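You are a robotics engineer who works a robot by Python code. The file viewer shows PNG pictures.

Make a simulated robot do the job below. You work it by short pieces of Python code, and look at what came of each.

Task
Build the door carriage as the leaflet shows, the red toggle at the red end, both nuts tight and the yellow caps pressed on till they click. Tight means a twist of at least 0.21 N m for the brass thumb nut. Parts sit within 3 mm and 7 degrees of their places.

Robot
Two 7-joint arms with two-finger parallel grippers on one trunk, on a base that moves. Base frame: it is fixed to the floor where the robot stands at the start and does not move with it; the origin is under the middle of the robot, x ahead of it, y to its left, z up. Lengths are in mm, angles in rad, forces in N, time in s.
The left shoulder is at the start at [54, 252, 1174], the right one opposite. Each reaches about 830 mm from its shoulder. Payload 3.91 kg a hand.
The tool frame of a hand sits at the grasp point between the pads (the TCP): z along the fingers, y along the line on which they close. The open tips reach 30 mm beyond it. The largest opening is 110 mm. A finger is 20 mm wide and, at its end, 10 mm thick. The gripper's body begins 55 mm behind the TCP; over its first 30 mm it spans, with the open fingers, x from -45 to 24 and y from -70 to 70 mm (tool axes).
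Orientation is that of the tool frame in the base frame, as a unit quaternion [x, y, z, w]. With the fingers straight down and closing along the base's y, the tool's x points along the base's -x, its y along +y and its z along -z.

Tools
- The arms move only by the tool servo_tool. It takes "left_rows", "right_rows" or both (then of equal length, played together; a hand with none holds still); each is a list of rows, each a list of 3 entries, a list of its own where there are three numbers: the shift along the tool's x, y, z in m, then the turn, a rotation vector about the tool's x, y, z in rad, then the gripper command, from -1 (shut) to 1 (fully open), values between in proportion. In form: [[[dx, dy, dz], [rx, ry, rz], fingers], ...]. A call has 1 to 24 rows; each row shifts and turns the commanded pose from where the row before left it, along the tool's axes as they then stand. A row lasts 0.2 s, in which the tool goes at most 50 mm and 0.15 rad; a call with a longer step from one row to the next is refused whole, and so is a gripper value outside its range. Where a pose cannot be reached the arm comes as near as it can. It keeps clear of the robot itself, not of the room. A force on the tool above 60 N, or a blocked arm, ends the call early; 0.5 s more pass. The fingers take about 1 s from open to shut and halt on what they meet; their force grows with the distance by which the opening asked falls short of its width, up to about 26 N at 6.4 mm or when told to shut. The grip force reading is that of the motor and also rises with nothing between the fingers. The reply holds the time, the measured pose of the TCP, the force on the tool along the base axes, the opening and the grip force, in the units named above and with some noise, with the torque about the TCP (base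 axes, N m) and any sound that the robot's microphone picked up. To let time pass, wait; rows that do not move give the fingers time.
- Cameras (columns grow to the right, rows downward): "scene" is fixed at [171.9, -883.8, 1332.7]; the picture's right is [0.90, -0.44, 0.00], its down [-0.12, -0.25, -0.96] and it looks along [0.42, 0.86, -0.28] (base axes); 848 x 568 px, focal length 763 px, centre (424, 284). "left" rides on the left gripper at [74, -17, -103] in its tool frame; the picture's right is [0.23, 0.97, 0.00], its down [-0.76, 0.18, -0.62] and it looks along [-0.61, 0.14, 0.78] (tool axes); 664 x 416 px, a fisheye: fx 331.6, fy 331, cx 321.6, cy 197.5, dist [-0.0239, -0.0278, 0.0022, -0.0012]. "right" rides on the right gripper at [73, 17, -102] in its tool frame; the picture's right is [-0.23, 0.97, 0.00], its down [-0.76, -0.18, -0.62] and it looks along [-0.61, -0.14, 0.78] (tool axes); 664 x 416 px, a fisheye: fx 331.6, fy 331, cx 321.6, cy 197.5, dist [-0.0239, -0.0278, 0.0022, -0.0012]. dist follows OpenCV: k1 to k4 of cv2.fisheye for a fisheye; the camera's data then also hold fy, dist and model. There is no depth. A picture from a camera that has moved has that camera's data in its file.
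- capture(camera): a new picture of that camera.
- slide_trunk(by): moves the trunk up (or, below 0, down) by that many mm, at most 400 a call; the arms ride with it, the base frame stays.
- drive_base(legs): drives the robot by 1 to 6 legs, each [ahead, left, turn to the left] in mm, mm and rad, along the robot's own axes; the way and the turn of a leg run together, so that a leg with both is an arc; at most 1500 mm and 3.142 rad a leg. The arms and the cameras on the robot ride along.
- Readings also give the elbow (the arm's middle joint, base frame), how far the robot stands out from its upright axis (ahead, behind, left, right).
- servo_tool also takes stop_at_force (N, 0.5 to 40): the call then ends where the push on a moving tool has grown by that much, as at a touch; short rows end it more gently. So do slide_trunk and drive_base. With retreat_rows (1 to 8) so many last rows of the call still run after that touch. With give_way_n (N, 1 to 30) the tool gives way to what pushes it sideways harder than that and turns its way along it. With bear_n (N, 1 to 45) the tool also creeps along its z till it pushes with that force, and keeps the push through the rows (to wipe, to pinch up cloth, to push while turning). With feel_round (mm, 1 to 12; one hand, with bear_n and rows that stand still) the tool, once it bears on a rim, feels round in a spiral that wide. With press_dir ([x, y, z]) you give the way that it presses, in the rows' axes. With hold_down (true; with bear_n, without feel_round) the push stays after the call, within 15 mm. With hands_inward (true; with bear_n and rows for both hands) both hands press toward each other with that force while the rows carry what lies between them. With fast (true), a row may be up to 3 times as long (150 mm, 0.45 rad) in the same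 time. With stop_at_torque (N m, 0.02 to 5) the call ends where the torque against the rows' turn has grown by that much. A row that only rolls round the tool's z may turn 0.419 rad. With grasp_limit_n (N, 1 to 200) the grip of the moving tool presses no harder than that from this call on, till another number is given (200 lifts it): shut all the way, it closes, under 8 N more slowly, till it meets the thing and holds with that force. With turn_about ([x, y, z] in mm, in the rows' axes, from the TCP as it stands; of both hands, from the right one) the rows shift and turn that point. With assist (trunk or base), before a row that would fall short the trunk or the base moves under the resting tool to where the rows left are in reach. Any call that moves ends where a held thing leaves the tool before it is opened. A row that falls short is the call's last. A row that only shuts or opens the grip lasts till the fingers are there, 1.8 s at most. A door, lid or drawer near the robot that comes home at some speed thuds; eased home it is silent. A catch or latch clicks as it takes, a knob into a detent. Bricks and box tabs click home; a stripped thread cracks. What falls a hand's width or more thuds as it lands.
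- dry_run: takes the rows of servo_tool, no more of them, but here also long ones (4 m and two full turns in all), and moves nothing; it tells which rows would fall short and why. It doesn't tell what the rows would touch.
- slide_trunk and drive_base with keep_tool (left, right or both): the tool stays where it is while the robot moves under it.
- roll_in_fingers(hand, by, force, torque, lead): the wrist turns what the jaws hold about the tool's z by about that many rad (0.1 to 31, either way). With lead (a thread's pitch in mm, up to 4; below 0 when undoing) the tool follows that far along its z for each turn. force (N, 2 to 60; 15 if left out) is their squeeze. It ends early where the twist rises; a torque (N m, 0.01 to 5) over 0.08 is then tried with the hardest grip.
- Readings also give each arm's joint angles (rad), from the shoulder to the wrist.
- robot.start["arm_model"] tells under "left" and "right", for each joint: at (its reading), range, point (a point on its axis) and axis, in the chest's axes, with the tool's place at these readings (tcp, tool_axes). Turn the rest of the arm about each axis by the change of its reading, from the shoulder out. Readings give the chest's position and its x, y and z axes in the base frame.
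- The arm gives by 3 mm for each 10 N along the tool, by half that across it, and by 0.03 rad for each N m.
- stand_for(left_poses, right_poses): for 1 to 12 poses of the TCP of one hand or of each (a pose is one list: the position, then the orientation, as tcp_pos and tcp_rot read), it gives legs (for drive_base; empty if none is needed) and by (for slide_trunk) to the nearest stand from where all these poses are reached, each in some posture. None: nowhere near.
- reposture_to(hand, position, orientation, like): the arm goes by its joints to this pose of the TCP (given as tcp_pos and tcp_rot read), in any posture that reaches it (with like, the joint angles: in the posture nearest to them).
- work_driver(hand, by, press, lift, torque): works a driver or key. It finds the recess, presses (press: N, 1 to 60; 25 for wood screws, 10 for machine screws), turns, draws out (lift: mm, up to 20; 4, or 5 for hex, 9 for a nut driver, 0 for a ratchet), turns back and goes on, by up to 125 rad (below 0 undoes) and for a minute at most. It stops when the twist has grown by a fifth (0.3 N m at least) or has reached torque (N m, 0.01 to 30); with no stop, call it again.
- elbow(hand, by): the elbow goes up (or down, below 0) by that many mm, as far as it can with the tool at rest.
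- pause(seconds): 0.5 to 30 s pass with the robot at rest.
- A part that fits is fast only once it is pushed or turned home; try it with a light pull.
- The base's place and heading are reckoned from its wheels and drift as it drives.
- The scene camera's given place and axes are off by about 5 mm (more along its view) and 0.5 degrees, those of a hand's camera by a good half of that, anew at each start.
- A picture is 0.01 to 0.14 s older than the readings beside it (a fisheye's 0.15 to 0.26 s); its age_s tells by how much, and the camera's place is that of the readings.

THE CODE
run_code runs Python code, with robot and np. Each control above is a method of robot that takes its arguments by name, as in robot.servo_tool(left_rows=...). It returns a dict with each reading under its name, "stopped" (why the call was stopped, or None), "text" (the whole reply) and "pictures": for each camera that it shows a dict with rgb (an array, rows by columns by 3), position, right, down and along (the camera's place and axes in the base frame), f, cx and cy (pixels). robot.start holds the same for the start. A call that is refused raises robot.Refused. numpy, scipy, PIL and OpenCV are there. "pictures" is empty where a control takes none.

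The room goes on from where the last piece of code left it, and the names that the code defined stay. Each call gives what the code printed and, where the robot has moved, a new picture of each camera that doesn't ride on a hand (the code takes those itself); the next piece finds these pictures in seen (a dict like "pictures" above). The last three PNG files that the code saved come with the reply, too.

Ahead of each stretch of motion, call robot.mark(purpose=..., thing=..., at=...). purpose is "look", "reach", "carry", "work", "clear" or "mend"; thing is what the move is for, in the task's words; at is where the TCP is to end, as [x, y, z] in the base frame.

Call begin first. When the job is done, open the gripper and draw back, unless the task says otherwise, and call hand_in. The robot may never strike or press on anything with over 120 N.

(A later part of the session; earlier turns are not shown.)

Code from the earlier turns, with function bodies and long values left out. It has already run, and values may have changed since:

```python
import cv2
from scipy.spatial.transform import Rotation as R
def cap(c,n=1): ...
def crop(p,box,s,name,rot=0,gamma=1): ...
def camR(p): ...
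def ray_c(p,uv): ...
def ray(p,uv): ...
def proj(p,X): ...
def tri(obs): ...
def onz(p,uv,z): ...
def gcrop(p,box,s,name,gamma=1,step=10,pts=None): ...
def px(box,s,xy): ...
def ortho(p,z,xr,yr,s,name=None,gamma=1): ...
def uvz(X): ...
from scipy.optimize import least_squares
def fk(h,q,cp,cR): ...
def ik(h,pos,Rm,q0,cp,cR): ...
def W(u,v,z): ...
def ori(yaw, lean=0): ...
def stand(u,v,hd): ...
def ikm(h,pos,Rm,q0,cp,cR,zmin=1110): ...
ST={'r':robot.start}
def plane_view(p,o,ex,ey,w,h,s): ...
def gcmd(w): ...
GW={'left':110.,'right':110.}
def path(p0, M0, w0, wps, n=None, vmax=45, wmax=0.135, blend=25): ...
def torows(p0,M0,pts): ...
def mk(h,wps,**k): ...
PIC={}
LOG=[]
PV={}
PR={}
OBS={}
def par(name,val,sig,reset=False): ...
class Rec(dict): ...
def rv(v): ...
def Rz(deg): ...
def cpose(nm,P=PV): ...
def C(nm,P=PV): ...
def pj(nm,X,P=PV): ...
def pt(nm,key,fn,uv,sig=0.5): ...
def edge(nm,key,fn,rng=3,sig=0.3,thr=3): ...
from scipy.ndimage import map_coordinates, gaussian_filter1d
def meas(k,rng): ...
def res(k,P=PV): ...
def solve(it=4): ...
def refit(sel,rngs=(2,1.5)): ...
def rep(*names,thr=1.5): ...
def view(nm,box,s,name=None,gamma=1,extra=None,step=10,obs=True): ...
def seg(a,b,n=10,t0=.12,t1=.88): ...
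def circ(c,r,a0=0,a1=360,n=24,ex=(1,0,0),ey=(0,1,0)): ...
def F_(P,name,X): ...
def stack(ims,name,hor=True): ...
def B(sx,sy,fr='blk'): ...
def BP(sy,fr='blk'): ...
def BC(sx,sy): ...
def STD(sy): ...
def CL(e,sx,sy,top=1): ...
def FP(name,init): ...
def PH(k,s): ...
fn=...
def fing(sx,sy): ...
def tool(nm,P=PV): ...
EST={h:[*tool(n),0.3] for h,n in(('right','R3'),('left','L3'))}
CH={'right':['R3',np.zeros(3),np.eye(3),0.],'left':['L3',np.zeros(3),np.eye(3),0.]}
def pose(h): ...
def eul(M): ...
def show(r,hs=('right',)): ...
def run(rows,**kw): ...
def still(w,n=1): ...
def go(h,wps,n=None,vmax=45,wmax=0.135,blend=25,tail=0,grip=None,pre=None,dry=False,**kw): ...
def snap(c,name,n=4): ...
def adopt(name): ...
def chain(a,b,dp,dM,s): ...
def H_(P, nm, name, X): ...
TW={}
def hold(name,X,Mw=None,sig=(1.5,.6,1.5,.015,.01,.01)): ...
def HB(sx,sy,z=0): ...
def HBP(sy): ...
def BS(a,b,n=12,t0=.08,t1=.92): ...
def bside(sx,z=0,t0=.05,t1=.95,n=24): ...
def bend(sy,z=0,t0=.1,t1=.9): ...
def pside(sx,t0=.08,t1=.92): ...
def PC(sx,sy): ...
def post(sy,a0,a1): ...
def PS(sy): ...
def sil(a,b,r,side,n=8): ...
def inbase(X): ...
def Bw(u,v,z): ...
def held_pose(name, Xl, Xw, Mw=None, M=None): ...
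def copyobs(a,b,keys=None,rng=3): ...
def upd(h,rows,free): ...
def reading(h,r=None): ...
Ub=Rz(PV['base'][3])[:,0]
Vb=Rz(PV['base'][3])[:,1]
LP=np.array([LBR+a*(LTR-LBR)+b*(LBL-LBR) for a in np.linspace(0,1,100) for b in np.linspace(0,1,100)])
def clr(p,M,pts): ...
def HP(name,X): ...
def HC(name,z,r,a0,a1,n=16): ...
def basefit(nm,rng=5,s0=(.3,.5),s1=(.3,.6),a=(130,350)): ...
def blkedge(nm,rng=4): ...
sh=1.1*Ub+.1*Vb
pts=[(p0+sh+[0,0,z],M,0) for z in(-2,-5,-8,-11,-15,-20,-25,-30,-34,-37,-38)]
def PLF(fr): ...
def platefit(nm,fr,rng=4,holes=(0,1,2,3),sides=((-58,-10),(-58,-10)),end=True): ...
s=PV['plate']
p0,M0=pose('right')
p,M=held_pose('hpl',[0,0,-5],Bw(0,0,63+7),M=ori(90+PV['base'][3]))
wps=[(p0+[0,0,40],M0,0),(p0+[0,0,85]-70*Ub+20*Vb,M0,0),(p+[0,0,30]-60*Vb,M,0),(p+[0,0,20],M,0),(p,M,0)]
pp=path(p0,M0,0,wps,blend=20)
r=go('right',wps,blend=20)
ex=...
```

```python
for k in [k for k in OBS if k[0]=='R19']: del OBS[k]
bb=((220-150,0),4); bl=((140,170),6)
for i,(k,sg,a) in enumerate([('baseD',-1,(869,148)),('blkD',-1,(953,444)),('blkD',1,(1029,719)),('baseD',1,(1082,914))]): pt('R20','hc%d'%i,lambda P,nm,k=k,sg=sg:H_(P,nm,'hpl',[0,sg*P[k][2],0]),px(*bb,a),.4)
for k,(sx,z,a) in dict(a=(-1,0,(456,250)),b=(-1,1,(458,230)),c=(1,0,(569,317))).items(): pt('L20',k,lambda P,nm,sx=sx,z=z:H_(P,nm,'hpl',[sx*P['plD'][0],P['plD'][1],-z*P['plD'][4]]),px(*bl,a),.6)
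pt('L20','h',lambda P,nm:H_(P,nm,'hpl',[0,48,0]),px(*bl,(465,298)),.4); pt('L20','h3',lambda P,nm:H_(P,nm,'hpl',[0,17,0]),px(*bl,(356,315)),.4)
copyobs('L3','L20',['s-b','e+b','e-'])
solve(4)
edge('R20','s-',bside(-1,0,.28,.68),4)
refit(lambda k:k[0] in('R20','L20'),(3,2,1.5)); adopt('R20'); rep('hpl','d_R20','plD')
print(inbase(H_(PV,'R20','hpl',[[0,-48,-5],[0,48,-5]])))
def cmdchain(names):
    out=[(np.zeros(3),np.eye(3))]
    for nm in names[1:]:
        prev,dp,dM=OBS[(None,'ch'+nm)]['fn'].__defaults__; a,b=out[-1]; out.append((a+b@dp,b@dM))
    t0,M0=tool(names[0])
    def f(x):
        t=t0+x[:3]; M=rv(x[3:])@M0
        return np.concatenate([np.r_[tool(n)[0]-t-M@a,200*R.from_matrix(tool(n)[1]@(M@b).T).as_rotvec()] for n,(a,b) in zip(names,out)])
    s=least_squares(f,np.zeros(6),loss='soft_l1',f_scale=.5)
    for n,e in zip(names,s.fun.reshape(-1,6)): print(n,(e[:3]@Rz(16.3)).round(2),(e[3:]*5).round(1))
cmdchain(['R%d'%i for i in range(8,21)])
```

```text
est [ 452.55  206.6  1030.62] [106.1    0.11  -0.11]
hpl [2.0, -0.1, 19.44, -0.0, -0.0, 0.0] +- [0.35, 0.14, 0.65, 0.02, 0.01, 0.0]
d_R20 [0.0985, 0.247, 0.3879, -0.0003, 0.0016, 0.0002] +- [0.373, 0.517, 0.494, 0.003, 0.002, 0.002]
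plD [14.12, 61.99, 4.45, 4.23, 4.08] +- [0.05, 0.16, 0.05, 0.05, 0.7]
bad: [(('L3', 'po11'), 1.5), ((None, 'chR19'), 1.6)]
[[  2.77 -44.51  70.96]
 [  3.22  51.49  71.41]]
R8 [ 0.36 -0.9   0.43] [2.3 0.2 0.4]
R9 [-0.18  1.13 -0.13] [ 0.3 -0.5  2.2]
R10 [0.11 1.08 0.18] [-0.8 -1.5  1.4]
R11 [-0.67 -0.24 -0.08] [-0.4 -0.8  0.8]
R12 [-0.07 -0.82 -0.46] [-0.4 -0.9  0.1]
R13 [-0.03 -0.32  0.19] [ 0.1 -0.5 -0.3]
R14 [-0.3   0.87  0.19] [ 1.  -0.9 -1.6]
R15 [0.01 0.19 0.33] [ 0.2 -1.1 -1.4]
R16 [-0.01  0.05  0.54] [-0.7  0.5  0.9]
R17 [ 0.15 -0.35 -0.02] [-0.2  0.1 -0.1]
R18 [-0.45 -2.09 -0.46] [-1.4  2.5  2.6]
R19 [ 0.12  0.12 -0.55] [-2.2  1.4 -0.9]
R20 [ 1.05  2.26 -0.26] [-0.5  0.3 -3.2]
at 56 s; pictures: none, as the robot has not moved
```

```python
def skew(v): return np.array([[0,-v[2],v[1]],[v[2],0,-v[0]],[-v[1],v[0],0]])
KF={}; KP={}
def kprop(st,dp,dM,extra=None):
    p,M,S=st; w=M@dp; A=np.eye(6); A[:3,3:]=-skew(w); L=np.linalg.norm(dp)+200*R.from_matrix(dM).magnitude()
    q=(.05+.0008*L)**2; S=A@S@A.T+np.diag([q]*3+[q/400**2]*3)
    if extra is not None: S=S+extra
    return [p+w,M@dM,S]
def kmeas(st,pm,Mm,sp,sr):
    p,M,S=st; e=np.r_[pm-p,R.from_matrix(Mm@M.T).as_rotvec()]; K=S@np.linalg.inv(S+np.diag([sp**2]*3+[sr**2]*3)); d=K@e
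    return [p+d[:3],rv(d[3:])@M,(np.eye(6)-K)@S]
st=[*tool('R8'),np.diag([1.]*3+[.003**2]*3)]
for i in range(9,21):
    prev,dp,dM=OBS[(None,'chR%d'%i)]['fn'].__defaults__; sp=1.5 if np.linalg.norm(dp)>100 else .35
    pr=kprop(st,dp,dM); st=kmeas(pr,*tool('R%d'%i),sp,.002)
KF['right']=st; KP['right']=(pr,sp); KF['left']=[*tool('L20'),np.diag([1.]*3+[.003**2]*3)]; KP['left']=(KF['left'],1)
print(st[0],eul(st[1]),np.sqrt(np.diag(st[2])),(tool('R20')[0]-st[0])@Rz(16.3))
def pose(h): return KF[h][0].copy(),KF[h][1].copy()
import re
def upd(h,rows,r,kw):
    pm,Mm=reading(h); n=len(rows); extra=None; free=r['stopped'] is None and not({'bear_n','give_way_n'}&set(kw))
    m=re.search(r'row (\d+)',r['stopped'] or '')
    if m: n=int(m.group(1))
    dp=np.zeros(3); dM=np.eye(3); last=np.array([0,0,1.])
    for a,b,_ in rows[:n]:
        s=dM@np.array(a)*1000; dp=dp+s; dM=dM@rv(b)
        if np.linalg.norm(s)>.1: last=s/np.linalg.norm(s)
    L=np.linalg.norm(dp)+200*R.from_matrix(dM).magnitude(); sp=1.5 if L>100 else .35
    if not free:
        w=KF[h][1]@last; extra=np.zeros((6,6)); extra[:3,:3]=400*np.outer(w,w)+(.1 if m and not({'bear_n','give_way_n'}&set(kw)) else 25)*np.eye(3); CH[h][0]=None
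    if L<.1 and free: sp=3
    pr=kprop(KF[h],dp,dM,extra); KP[h]=(pr,sp)
    e=pm-pr[0]; er=R.from_matrix(Mm@pr[1].T).as_rotvec(); print('   reading-cmd (uvz)',(e@Rz(16.3)).round(1),(er*1000).round(0))
    KF[h]=kmeas(pr,pm,Mm,np.hypot(sp,.7),.003)
    c=CH[h]; c[1]=c[1]+c[2]@dp; c[2]=c[2]@dM; c[3]+=(min(1.+.002*L,1.8)**2 if L>0 else 0)
    if L>0 or not free: EST[h]=[pm if sp>1 else .5*(pm+KF[h][0]),Mm,.5]
def run(rows,**kw):
    r=robot.servo_tool(**{h+'_rows':v for h,v in rows.items()},**kw); show(r,tuple(rows))
    for h,v in rows.items(): GW[h]=(v[-1][2]+1)*55; upd(h,v,r,kw)
    return r
def show(r,hs=('right',)):
    ST['r']=r; LOG.append({k:v for k,v in r.items() if k!='pictures'})
    ex=[l[:400] for l in r['text'].split('\n') if not l.startswith(('left_','right_','time_s','trunk travel','robot x','stands out','chest ','left joints allow','right joints allow'))]
    print('t',r['time_s'],ex,r['chest position'],r['robot x, y, heading'])
    for h in hs: print(' ',h,r[h+'_tcp_pos'],eul(reading(h,r)[1]),'F',r[h+'_force'],'M',r[h+'_moment'],'w',r[h+'_width'],'g',r[h+'_grip_force'],'q',np.round(r[h+'_joint angles'],2).tolist())
def adopt(name):
    h=PIC[name]['cam']; t,M=tool(name); EST[h]=[t,M,.04]; pr,sp=KP[h]; KF[h]=kmeas(pr,t,M,sp,.002)
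    print('est',t.round(2),eul(M),'actual-cmd (uvz)',((t-KF[h][0])@Rz(16.3)).round(2))
p,M=held_pose('hpl',[0,0,-4.5],Bw(0,0,63+2.5))
r=go('right',[(p,M,0)],n=3,tail=1)
snap('right','R21'); snap('left','L21'); TW['L21']='R21'
copyobs('R20','R21',['s-']); refit(lambda k:k[0]=='R21',(3,2))
print(inbase(H_(PV,'R21','hpl',[[0,-48,-4.5],[0,48,-4.5]])))
ex=[circ(STD(s)(PV,0),3.2,n=8) for s in(1,-1)]+[circ(PS(-1)(PV,0),6.7,n=16),H_(PV,'R21','hpl',[[sx*14.1,62,z] for sx in(1,-1) for z in(0,-4.1)]+[[0,48,0],[0,17,0]])]
stack([view('L21',(140,185,240,235),9,gamma=.7,extra=ex),view('R21',(250,0,400,130),5,gamma=.7,extra=ex)],'a.png')
```

```text
[ 452.514  204.562 1030.401] [106.22   0.11  -0.07] [0.663 0.589 0.692 0.001 0.001 0.001] [0.606 1.946 0.222]
t 56.9 [] [87.8, 30.6, 1182.7] [58.1, 17.0, 0.392]
  right [449.3, 202.6, 1025.2] [106.66   0.08  -0.23] F [1.1, 0.4, -0.8] M [-0.02, -0.01, -0.01] w 27.5 g 25.5 q [1.98, 0.18, -1.47, 1.69, 1.6, -1.67, 0.04]
   reading-cmd (uvz) [-1.5  0.8  0.7] [4. 0. 5.]
[[ -0.89 -46.74  65.83]
 [ -1.28  49.26  66.14]]
at 57 s; pictures: scene, a.png
```

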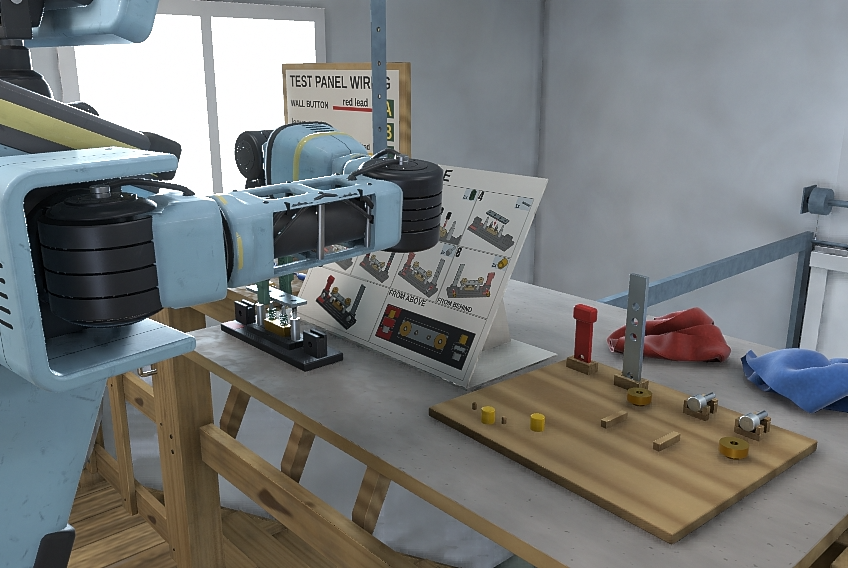

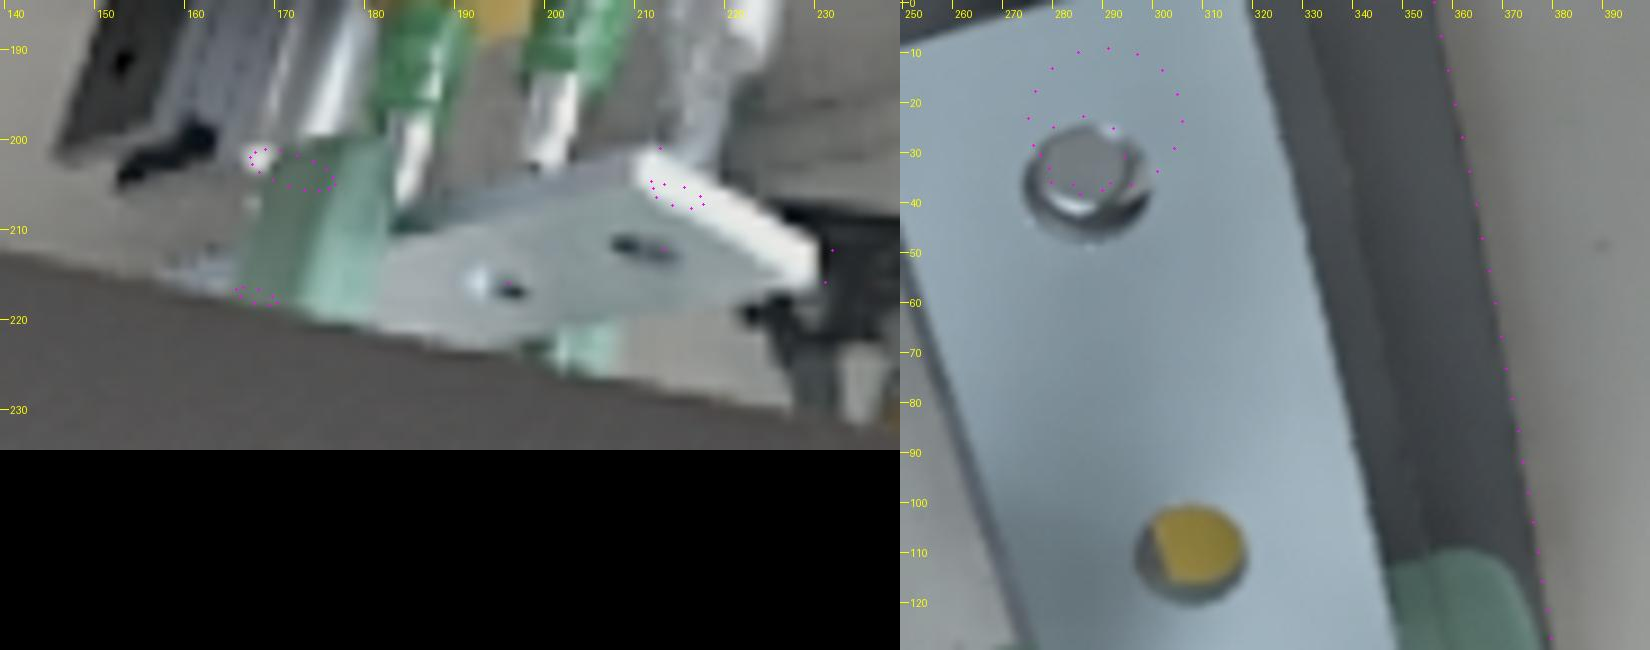

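```python
bl=((140,185),9)
pt('R21','st2',fn['st2'],(286.5,32.5),.4)
for k,(sx,z,a) in dict(a=(-1,0,(634,182)),b=(-1,1,(641,143)),c=(1,0,(808,288)),d=(1,1,(818,248))).items(): pt('L21',k,lambda P,nm,sx=sx,z=z:H_(P,nm,'hpl',[sx*P['plD'][0],P['plD'][1],-z*P['plD'][4]]),px(*bl,a),.6)
pt('L21','h',lambda P,nm:H_(P,nm,'hpl',[0,48,0]),px(*bl,(645,249)),.4)
copyobs('L3','L21',['s-b','e+b','e-','po1-1'])
refit(lambda k:k[0] in('R21','L21'),(2,)); adopt('R21'); rep('hpl','d_R21','d_L21','d_L3')
print(inbase(H_(PV,'R21','hpl',[[0,-48,-4.5],[0,48,-4.5]])))
```

```text
est [ 449.21  202.39 1025.13] [106.74   0.02  -0.33] actual-cmd (uvz) [-0.23  0.12  0.13]
hpl [2.06, -0.04, 19.36, -0.0, -0.0, -0.0] +- [0.34, 0.14, 0.64, 0.01, 0.01, 0.0]
d_R21 [0.2705, -0.481, 0.0067, -0.0006, -0.0019, 0.0013] +- [0.272, 0.282, 0.442, 0.003, 0.002, 0.002]
d_L21 [0.4901, -0.1775, 0.0857, -0.0004, 0.0004, 0.0003] +- [0.786, 0.662, 0.741, 0.002, 0.002, 0.002]
d_L3 [-0.1984, -0.3073, 0.3352, 0.0008, 0.0005, 0.0002] +- [0.628, 0.597, 0.588, 0.001, 0.001, 0.002]
bad: [(('L3', 'po11'), 1.5), ((None, 'chR19'), 1.6), (('L20', 'h'), 1.7)]
[[ -0.97 -47.74  66.17]
 [ -1.73  48.25  66.46]]
at 57 s; pictures: none, as the robot has not moved
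```

```python
p0,M0=pose('right'); sh=1.0*Ub-.15*Vb; M=Rz(-.25)@M0
pts=[(p0+sh+[0,0,z],M,0) for z in(-1,-2.5,-4.5,-7,-10,-13,-17,-21,-24,-26)]
r=run({'right':torows(p0,M0,pts)},stop_at_force=7)
print(inbase(reading('right')[0])-inbase(p0))
snap('right','R22',3); snap('left','L22',3); TW['L22']='R22'
stack([view('L22',(140,165,240,235),6,gamma=.7),view('R22',(230,0,410,250),2.5,gamma=.7)],'a.png')
```

```text
t 59.6 ["stopped in row 10 (right hand): the force on the tool changed by as much as was asked; the commanded pose now lies on the row's line, as far along as the tool got"] [87.7, 30.6, 1182.7] [58.1, 17.0, 0.392]
  right [451.2, 202.1, 1001.5] [106.3    0.01  -0.26] F [0.1, 1.1, 0.1] M [0.11, 0.02, -0.01] w 27.5 g 25.8 q [1.95, 0.19, -1.5, 1.7, 1.55, -1.64, 0.04]
   reading-cmd (uvz) [ 0.4 -0.1  3. ] [ 2. -0.  1.]
[  1.44  -0.3  -23.03]
at 60 s; pictures: scene, a.png
```

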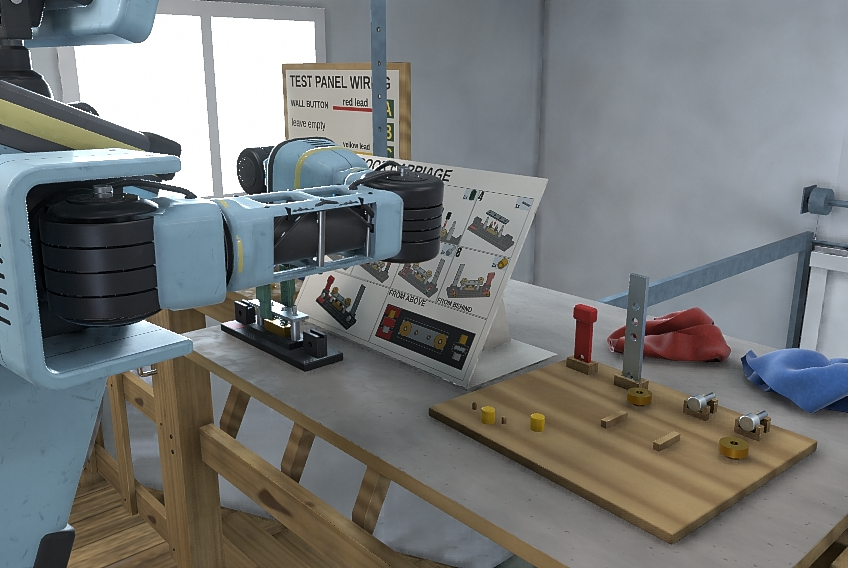

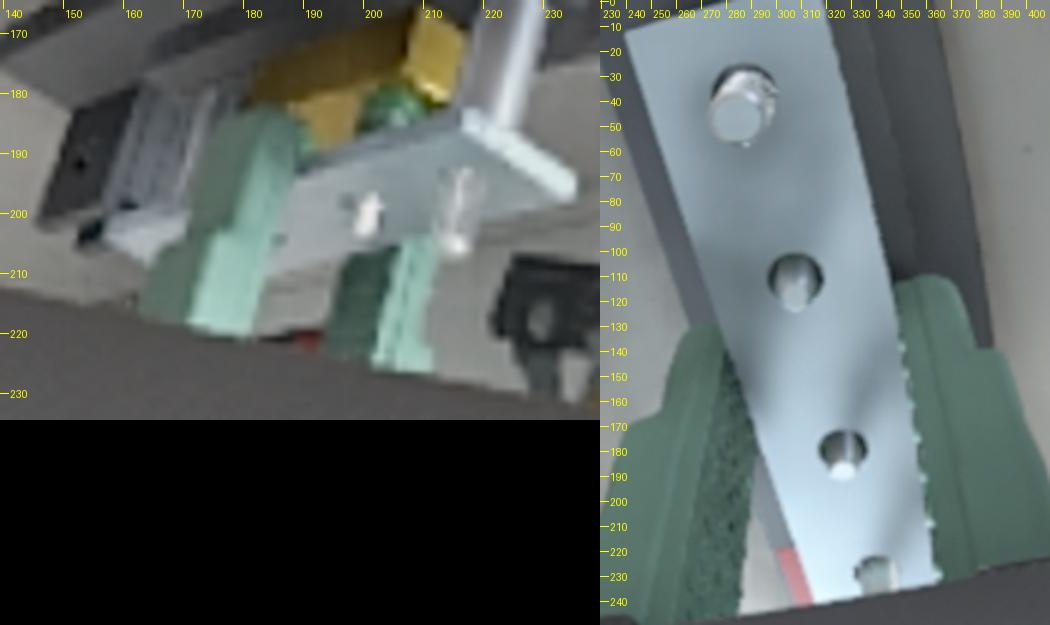

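```python
pt('R22','st2',fn['st2'],px((230-240,0),2.5,(734,119)),.7)
a=view('S0',(560,265,670,400),6); b=view('R2',(0,0,170,240),4); stack([a,b],'a.png')
```

```text
at 60 s; pictures: a.png
```

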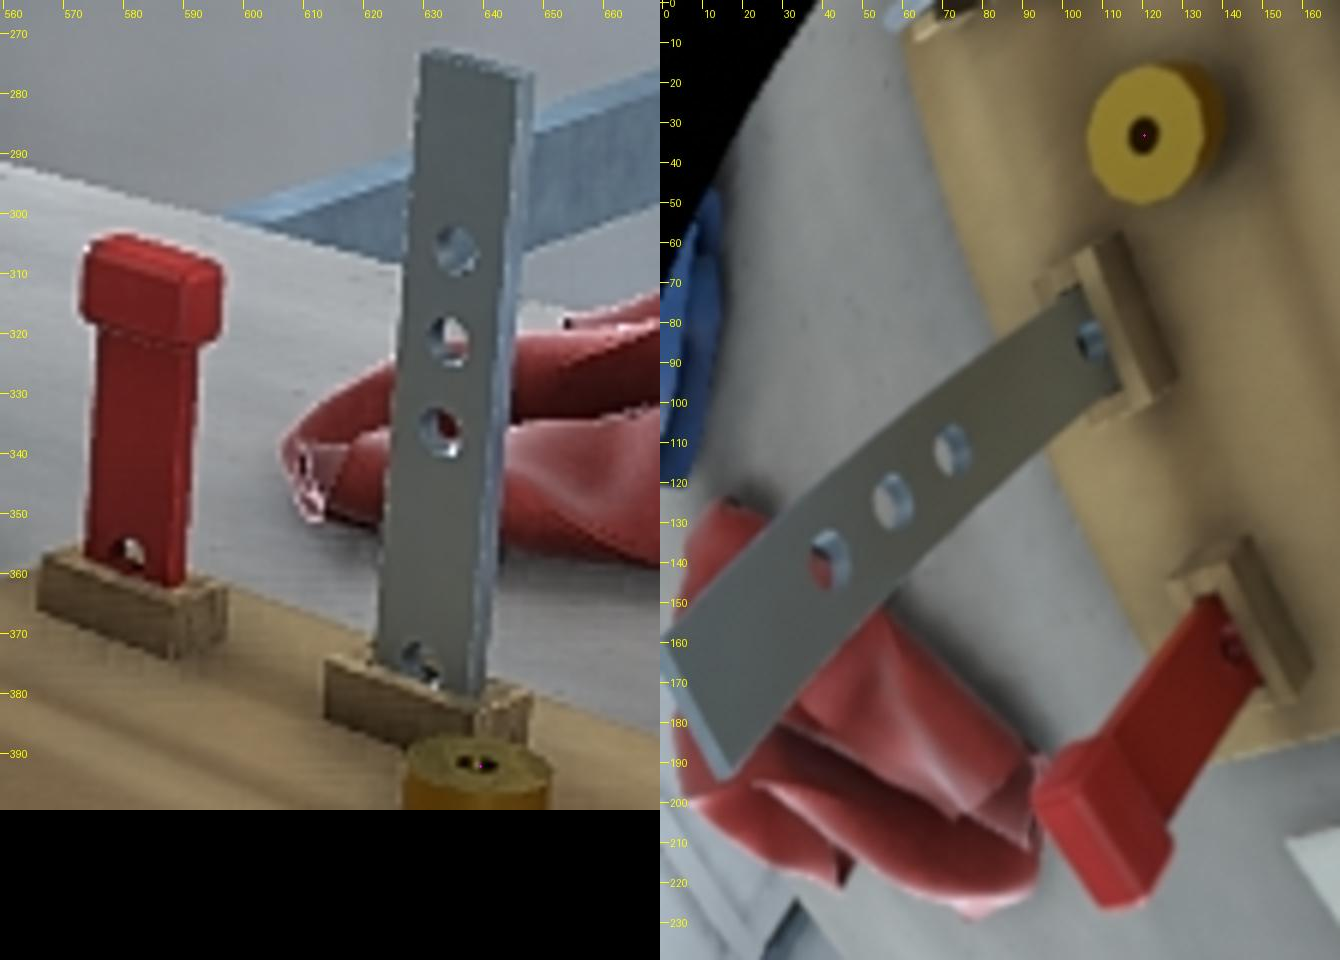

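```python
def FM(o): return Rz(o[3])@(rv([o[4],o[5],0]) if len(o)>4 else np.eye(3))
def F_(P,name,X): o=P[name]; return np.asarray(X,float)@FM(o).T+o[:3]
par('arm',[812,-182,947,13,0,0],[20,20,5,2,.02,.02]); par('armD',[2.8,12,122,50,18,11,4.3],[.5,1,10,10,5,1.5,.5])
par('tog',[795,-100,947,13,0,0],[20,20,5,2,.02,.02]); par('togD',[8,15.5,69,51],[1.5,2,10,10])
def TF(fr): return (lambda P,nm,X:H_(P,nm,fr,X)) if fr.startswith('h') else (lambda P,nm,X:F_(P,fr,X))
def AT(sx,sy,fr='arm'): return lambda P,nm:TF(fr)(P,nm,[sx*P['armD'][0],sy*P['armD'][1],P['armD'][2]])
def AH(i,fr='arm'): return lambda P,nm:TF(fr)(P,nm,[-P['armD'][0],0,0 if i==0 else P['armD'][3]+(i-1)*P['armD'][4]])
def TT(sx,sy,k=2,fr='tog'): return lambda P,nm:TF(fr)(P,nm,[sx*P['togD'][0],sy*P['togD'][1],P['togD'][k]])
bs_=((560,265),6); br=((-165,0),4)
for k,(f,a,b) in dict(a1=(AT(-1,1),(420,52),(741,768)),a2=(AT(-1,-1),(517,77),(668,637)),a3=(AT(1,1),(436,47),(724,779)),a4=(AH(3),(455,251),(829,560)),a5=(AH(2),(448,342),(893,502)),a6=(AH(1),(440,432),(952,450)),a7=(AH(0),(419,666),(1093,341)),
   t0=(AH(0,'tog'),(127,558),(1235,645)),t1=(TT(-1,1),(80,248),(1140,906)),t2=(TT(-1,-1),(187,277),(1054,795)),t3=(TT(1,1),(122,231),(1107,913)),t4=(TT(1,-1),(226,260),(1029,800)),t5=(TT(-1,1,3),(79,320),(1176,846))).items():
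    pt('S0',k,f,px(*bs_,a),.5 if k[0]=='a' else .8); pt('R2',k,f,px(*br,b),.6 if k[0]=='a' else 1.2)
solve(4); rep('arm','armD','tog','togD','nut1')
def boxpts(fr,hx,hy,z0,z1): return F_(PV,fr,[[x,y,z] for x in(-hx,hx) for y in np.linspace(-hy,hy,5) for z in np.linspace(z0,z1,40)])
AP=boxpts('arm',3,12,0,PV['armD'][2]); TP=boxpts('tog',8,16,0,PV['togD'][2])
print((PV['arm'][:3]-PV['nut1'])@Rz(13))
for yaw in(30,45,55,70,185,193,200): print(yaw,clr(PV['nut1']+[0,0,23.5],ori(yaw),AP))
for yaw in(103,): print('tog',clr(F_(PV,'tog',[0,0,PV['togD'][2]+14]),ori(yaw),np.vstack([AP,LP])),'arm',clr(F_(PV,'arm',[0,0,PV['armD'][2]]),ori(yaw),np.vstack([TP,LP])))
```

```text
arm [807.65, -184.68, 950.83, 13.12, -0.0, -0.0] +- [1.08, 0.86, 1.22, 1.47, 0.0, 0.01]
armD [3.03, 12.36, 133.03, 53.51, 19.95, 11.0, 4.3] +- [0.35, 0.24, 0.96, 0.77, 0.35, 1.5, 0.5]
tog [790.49, -105.0, 950.08, 13.42, -0.01, 0.01] +- [1.53, 1.63, 1.74, 1.54, 0.01, 0.02]
togD [6.34, 14.92, 72.49, 54.4] +- [0.53, 0.44, 1.25, 1.42]
nut1 [782.35, -227.99, 949.78] +- [0.68, 0.73, 0.98]
bad: [(('L3', 'po11'), 1.5), ((None, 'chR19'), 1.6), (('L20', 'h'), 1.7), (('R2', 'a1'), 1.5), (('R2', 't2'), 1.8)]
[34.393 36.508  1.049]
30 {'body': 0.0, 'body2': 0.0, 'cam': 97.3, 'wrist': 24.4}
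45 {'body': 0.0, 'body2': 0.0, 'cam': 99.9, 'wrist': 24.4}
55 {'body': 0.0, 'body2': 0.0, 'cam': 100.1, 'wrist': 24.4}
70 {'body': 0.0, 'body2': 0.0, 'cam': 98.4, 'wrist': 24.4}
185 {'body': 0.2, 'body2': 0.0, 'cam': 36.4, 'wrist': 24.4}
193 {'body': 7.4, 'body2': 1.4, 'cam': 30.2, 'wrist': 24.4}
200 {'body': 10.2, 'body2': 4.2, 'cam': 25.0, 'wrist': 24.4}
tog {'body': 23.8, 'body2': 24.8, 'cam': 40.7, 'wrist': 11.4} arm {'body': 106.7, 'body2': 107.7, 'cam': 194.8, 'wrist': 98.4}
at 60 s; pictures: none, as the robot has not moved
```

```python
p0,M0=pose('right'); s=PV['nut2']; OBP=np.vstack([LP[::3],AP,TP])
robot.mark(purpose='reach',thing='brass thumb nut',at=[s[0],s[1],974])
wps=[(p0+[0,0,55],M0,40),(np.r_[s[:2],1055]+20*Vb-60*Ub,ori(104),46),(np.r_[s[:2],1000],ori(104),46)]
pp=path(p0,M0,0,wps); print([min(clr(a,b,OBP).values()) for a,b,_ in pp])
r=go('right',wps,pre=40)
snap('right','R23'); snap('left','L23')
stack([view('L23',(140,165,240,235),5,gamma=.7),view('R23',(100,0,420,260),3.5,extra=[PV['nut1'],PV['nut2'],circ(PV['nut2'],15)])],'a.png')
```

```text
[88.8, 105.3, 103.6, 97.5, 91.5, 85.4, 79.3, 73.2, 67.1, 61.0, 63.7, 90.3, 91.1, 83.3, 87.6, 109.8, 116.5, 118.7, 118.3]
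t 64.5 [] [88.0, 30.8, 1182.1] [58.1, 17.0, 0.392]
  right [782.4, -377.9, 1000.7] [104.05  -0.18   0.29] F [-0.6, -0.5, -0.3] M [-0.01, 0.01, 0.0] w 46.3 g 0.1 q [1.91, 1.1, -1.39, 0.85, 1.46, -1.66, -1.68]
   reading-cmd (uvz) [-1.3 -2.6  0.6] [-4.  4.  1.]
at 64 s; pictures: scene, a.png
```

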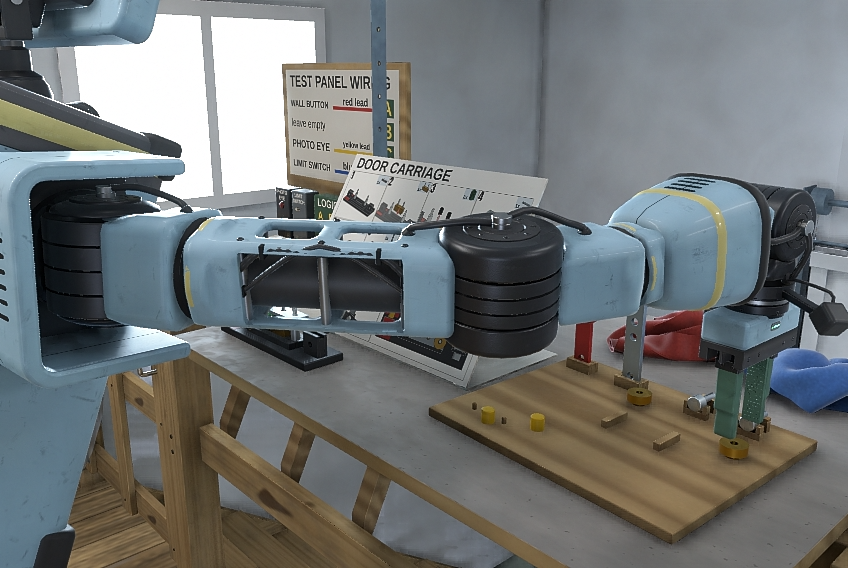

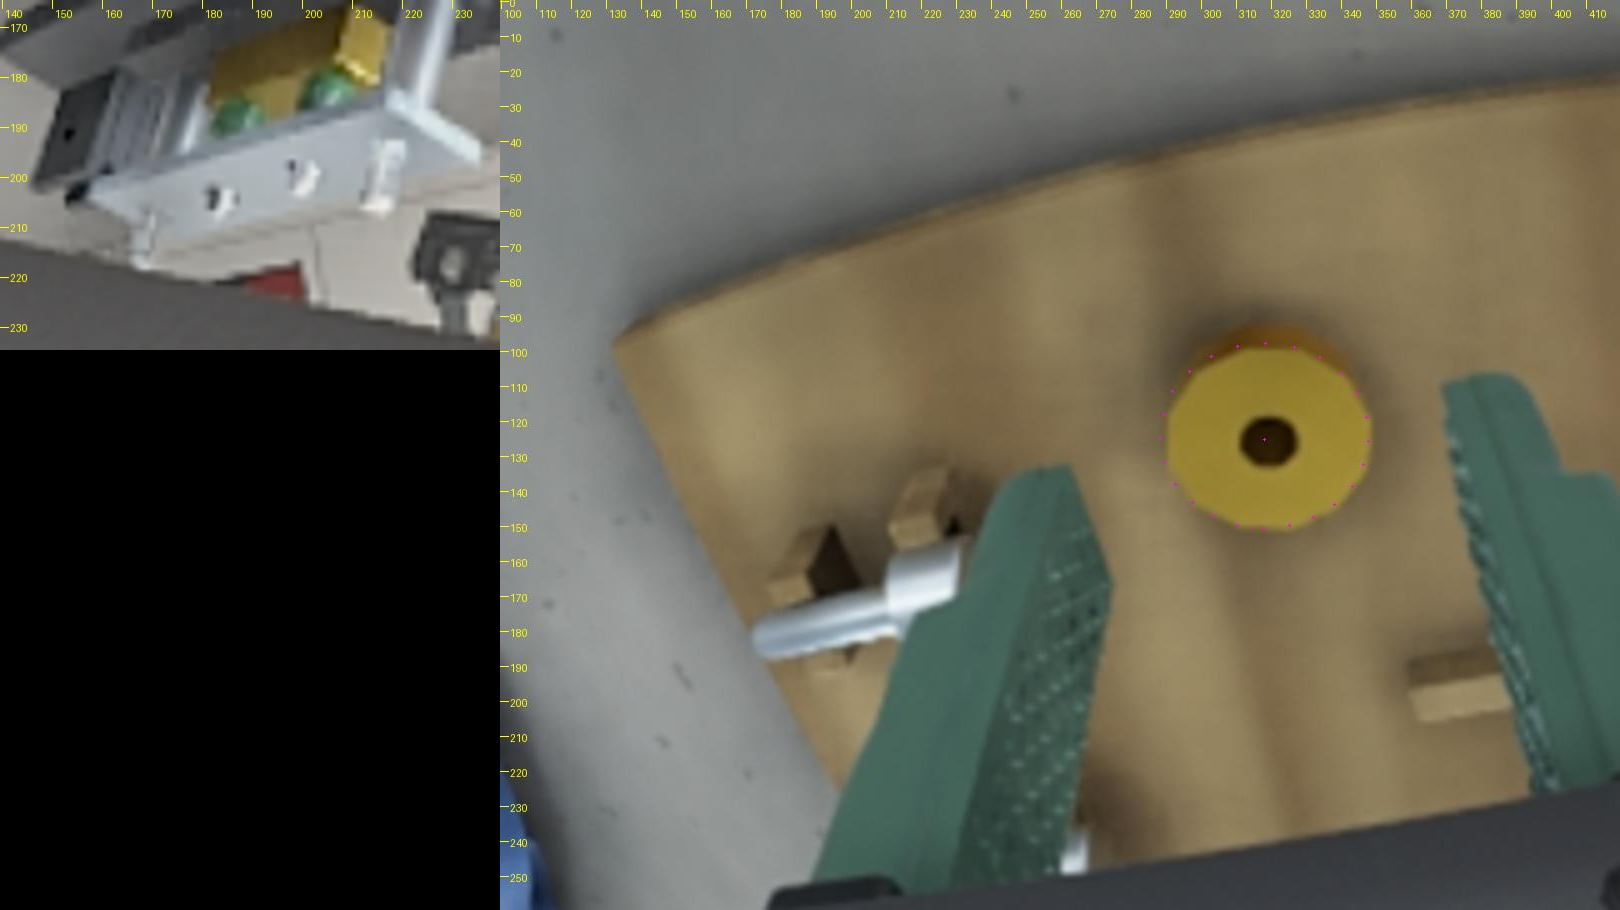

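```python
par('nutD',[14.8,4.2,10,15],[1,.5,2,2])
def nutfit(nm,k,rng=3,a=(0,360)):
    edge(nm,k+'o',lambda P,nm:circ(P[k],P['nutD'][0],*a,n=48),rng,.4); edge(nm,k+'i',lambda P,nm:circ(P[k],P['nutD'][1],n=16),rng)
nutfit('R23','nut2'); nutfit('R2','nut1'); nutfit('R14','nut1')
refit(lambda k:k[0] in('R23',) or str(k[1]).startswith('nut')); adopt('R23'); rep('nut2','nut1','nutD','m_right')
def phase(nm,c,r):
    a=np.arange(0,360,2.); rr=np.arange(r-1.5,r+1.5,.05)
    X=np.array([circ(c,q,n=180) for q in rr]); uv=pj(nm,X).astype(np.float32)
    im=cv2.remap(PIC[nm]['rgb'].astype(np.float32),uv[...,0],uv[...,1],cv2.INTER_CUBIC)
    g=np.linalg.norm(gaussian_filter1d(im,3,axis=0,order=1),axis=2)**3; e=(g*rr[:,None]).sum(0)/g.sum(0)
    f=np.fft.rfft(e-e.mean())/90; k=np.argmax(abs(f[7:25]))+7
    return k,abs(f[k]).round(2),(np.degrees(-np.angle(f[k]))/k+180/k)%(360/k)
print(phase('R23',PV['nut2'],PV['nutD'][0]),phase('R2',PV['nut1'],PV['nutD'][0]),phase('R14',PV['nut1'],PV['nutD'][0]))
n2=PV['nut2']
stack([view('S0',(712,430,756,466),12,gamma=.7,extra=[circ(n2,15),circ(n2-[0,0,10],15),circ(n2-[0,0,15],8)]),view('R7',(255,20,315,85),7,gamma=1.5,obs=False),view('R17',(275,60,335,125),7,gamma=1.5,obs=False)],'a.png')
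```

```text
est [ 781.35 -377.45 1000.44] [104.04  -0.17   0.25] actual-cmd (uvz) [-0.7  -2.28  0.17]
nut2 [781.23, -374.31, 950.43] +- [0.5, 0.54, 0.84]
nut1 [781.99, -227.98, 950.15] +- [0.53, 0.6, 0.86]
nutD [14.71, 4.02, 10.0, 15.0] +- [0.1, 0.06, 2.0, 2.0]
m_right [68.9975, 16.4762, -100.2876, -0.0034, -0.0041, -0.0024] +- [0.415, 0.228, 0.616, 0.001, 0.002, 0.001]
bad: [(('L3', 'po11'), 1.5), ((None, 'chR19'), 1.5), (('L20', 'h'), 1.7), (('R2', 'a1'), 1.6), (('R2', 't2'), 1.8)]
(np.int64(12), np.float64(0.18), np.float64(28.297277380872856)) (np.int64(12), np.float64(0.17), np.float64(3.1114492878061935)) (np.int64(12), np.float64(0.15), np.float64(1.91451649276628))
at 64 s; pictures: a.png
```

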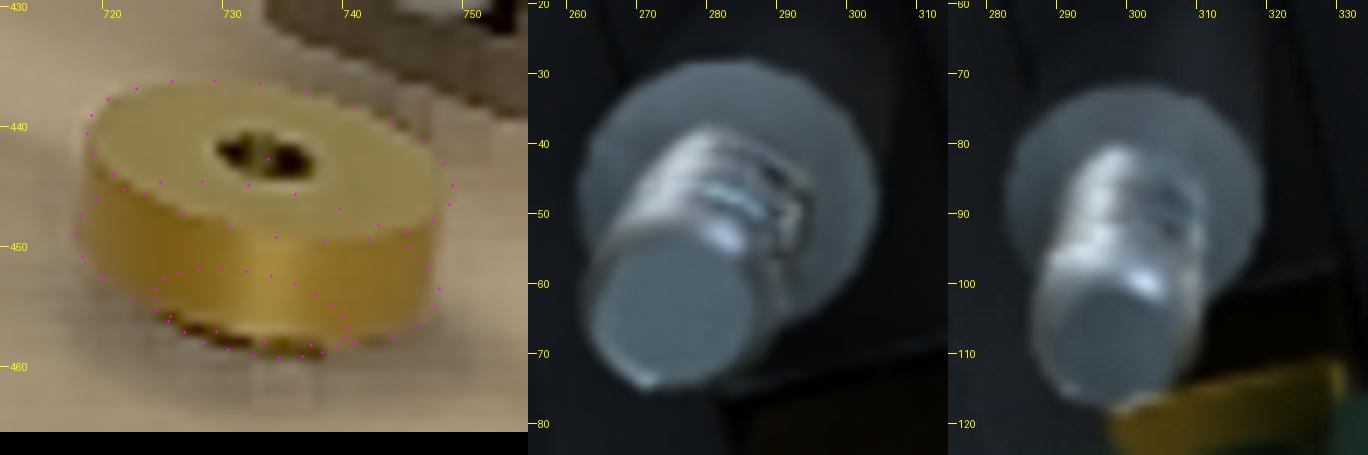

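```python
s=PV['nut2']; r=go('right',[(s+[0,0,23.5],ori(118.3),38)],n=4)
snap('right','R24'); nutfit('R24','nut2',5); del OBS[('R24','nut2o')]
for i,a in enumerate([(70,165),(255,345)]): edge('R24','no%d'%i,lambda P,nm,a=a:circ(P['nut2'],P['nutD'][0],*a,n=24),5,.4)
refit(lambda k:k[0]=='R24',(3,2)); adopt('R24'); t,M=tool('R24'); print(M.T@(PV['nut2']-t))
view('R24',(230,70,410,210),3,'a.png')
```

```text
t 65.5 [] [87.9, 30.6, 1182.1] [58.1, 17.0, 0.392]
  right [780.6, -375.9, 975.0] [118.36   0.13  -0.21] F [0.1, 0.8, -0.6] M [0.02, 0.0, 0.0] w 38.7 g 0.1 q [1.84, 1.11, -1.38, 0.87, 1.48, -1.6, -1.92]
   reading-cmd (uvz) [-1.4 -0.6  1. ] [ 4. -2.  1.]
est [ 781.12 -374.21  975.51] [118.36   0.13  -0.17] actual-cmd (uvz) [-0.03  0.03  0.21]
[ 0.409  0.495 25.052]
at 66 s; pictures: scene, a.png
```

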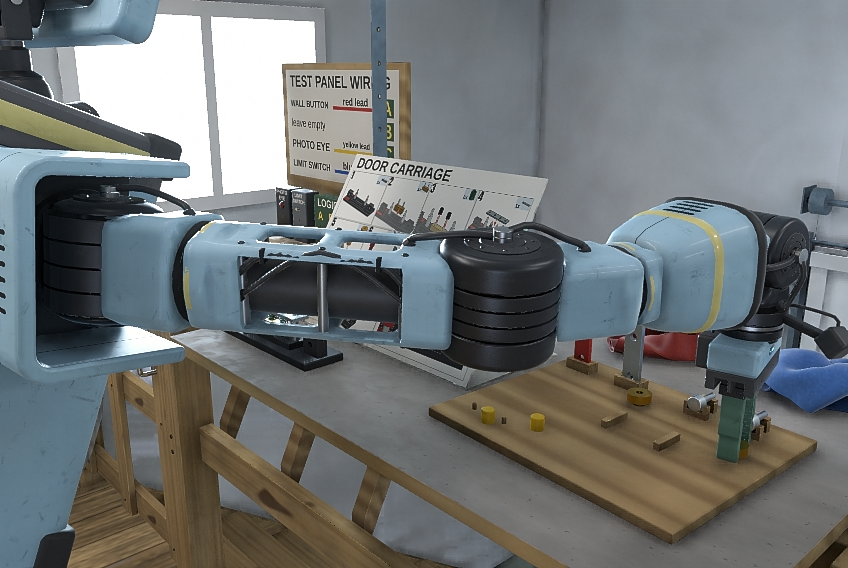

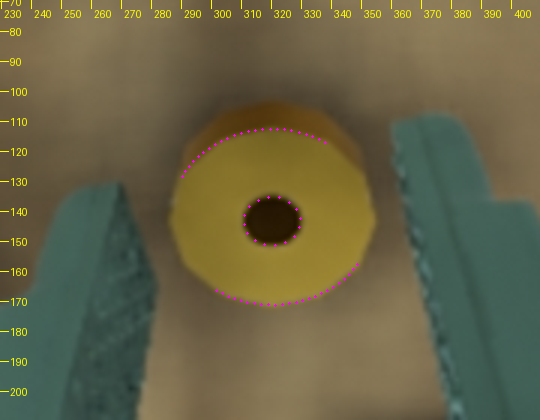

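```python
p0,M0=pose('right'); r=go('right',[(p0+M0@[.3,.3,1.6],M0,38)],n=1,grip=0)
assert 27<r['right_width']<31
par('hn',[0,0,23.5,0,0,0],[1.5,.4,.8,.005,.005,.001],True)
def hnutfit(nm,k='hn',rng=4):
    for i,a in enumerate([(45,135),(225,315)]): edge(nm,'hno%d'%i,HC(k,lambda P:0,lambda P:P['nutD'][0],*a,n=24),rng,.4)
    edge(nm,'hni',HC(k,lambda P:0,lambda P:P['nutD'][1],0,360),rng)
snap('right','R25'); hnutfit('R25'); refit(lambda k:k[0]=='R25',(3,2)); rep('hn')
p0,M0=pose('right'); M=ori(226); p,M=held_pose('hn',[0,0,-15],STD(1)(PV,0)+[0,0,12],M=M)
wps=[(p0+[0,0,40],M0,0),(p0+[0,0,90]-110*Ub+60*Vb,ori(130),0),(p+[0,0,25]-50*Vb-15*Ub,ori(220),0),(p+[0,0,16],M,0)]
pp=path(p0,M0,0,wps,blend=20); pp+=[(p+[0,0,z],M,0) for z in(9,3,0)]; print(len(pp),[min(clr(a,b,OBP).values()) for a,b,_ in pp])
rows=torows(p0,M0,pp); print(robot.dry_run(right_rows=rows)['text'])
```

```text
t 66.2 [] [87.9, 30.7, 1182.1] [58.1, 17.0, 0.392]
  right [780.1, -376.1, 972.9] [118.42   0.07  -0.25] F [0.5, -1.3, 0.3] M [0.02, -0.01, -0.03] w 28.9 g 26.3 q [1.84, 1.11, -1.38, 0.87, 1.48, -1.59, -1.92]
   reading-cmd (uvz) [-0.7 -0.3 -0.9] [ 2. -3.  2.]
hn [-1.43, -0.14, 22.83, 0.0, -0.0, 0.0] +- [0.4, 0.15, 0.62, 0.0, 0.0, 0.0]
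bad: [(('L3', 'po11'), 1.5), ((None, 'chR19'), 1.7), (('L20', 'h'), 1.7), (('R2', 'a1'), 1.5), (('R2', 't2'), 1.8)]
23 [104.5, 101.4, 101.8, 123.3, 141.1, 127.8, 131.9, 128.2, 105.8, 106.3, 96.6, 92.0, 94.3, 97.8, 100.4, 101.9, 104.9, 107.2, 97.2, 93.2, 89.6, 86.6, 85.0]
every row is in reach
at 66 s; pictures: scene
```

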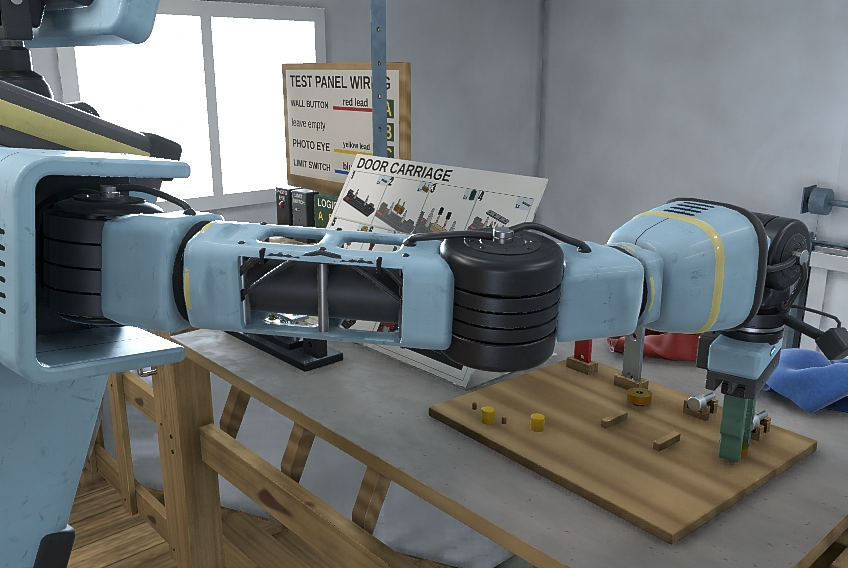

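```python
robot.mark(purpose='carry',thing='brass thumb nut',at=(p-[0,0,14]).tolist())
r=run({'right':rows})
snap('right','R26'); snap('left','L26'); TW['L26']='R26'
par('pl2',np.r_[Bw(0,0,47.5),PV['base'][3]],[.7,.7,1.5,.5])
ex=[circ(STD(s)(PV,0),3.2,n=8) for s in(1,-1)]+[H_(PV,'R26','hn',circ([0,0,z],rr)) for z,rr in((0,14.7),(-10,14.7),(-15,8))]+[fn[k](PV,0) for k in('fl','bl')]+[CL(1,sx,sy)(PV,0) for sx in(1,-1) for sy in(1,-1)]+[F_(PV,'pl2',[[sx*14.1,62,0] for sx in(1,-1)])]
stack([view('L26',(180,175,260,235),6,gamma=.7,extra=ex),view('R26',(100,0,540,250),3,gamma=.7,extra=ex)],'a.png')
```

```text
t 71.1 [] [88.7, 30.2, 1183.6] [58.1, 17.0, 0.392]
  right [438.5, 247.7, 1045.7] [-134.3     0.01   -0.08] F [-0.6, 0.9, 0.1] M [0.0, 0.01, 0.03] w 28.9 g 26.0 q [2.0, 0.04, -1.43, 1.52, 1.6, -1.72, -2.06]
   reading-cmd (uvz) [ 0.7  0.2 -0.3] [ 1.  1. -5.]
at 71 s; pictures: scene, a.png
```

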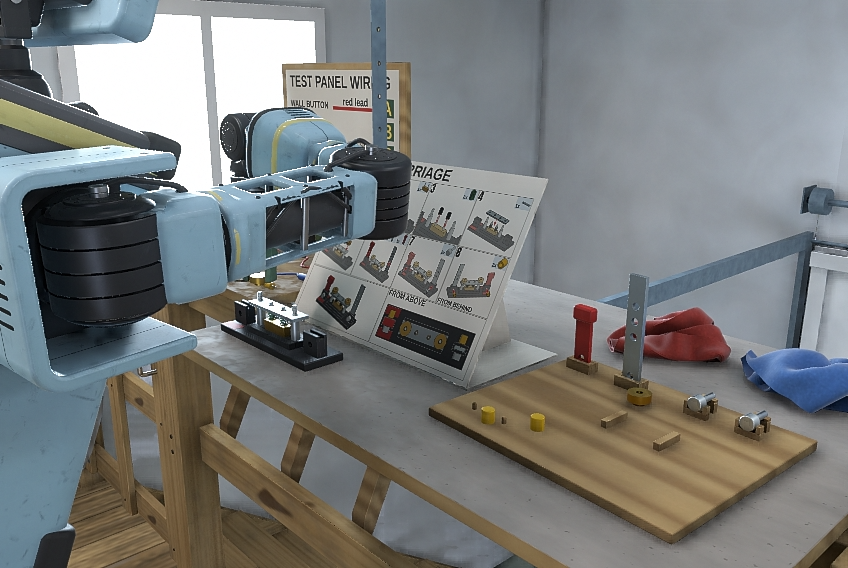

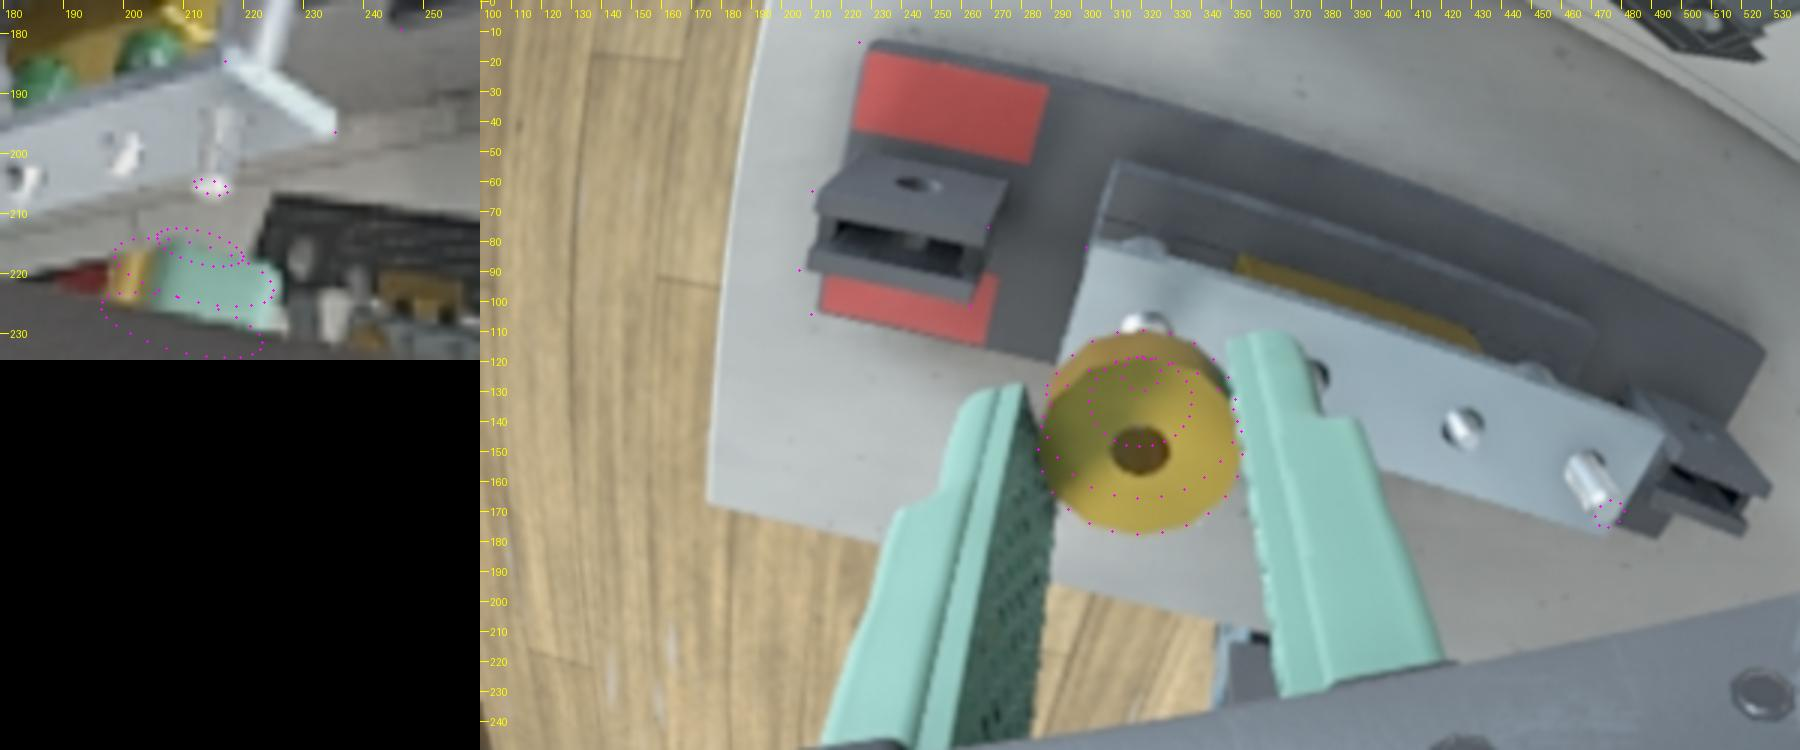

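```python
stack([view('R26',(200,5,335,130),6.5,gamma=.65),view('R26',(445,105,540,190),8,gamma=.65)],'a.png')
```

```text
at 71 s; pictures: a.png
```

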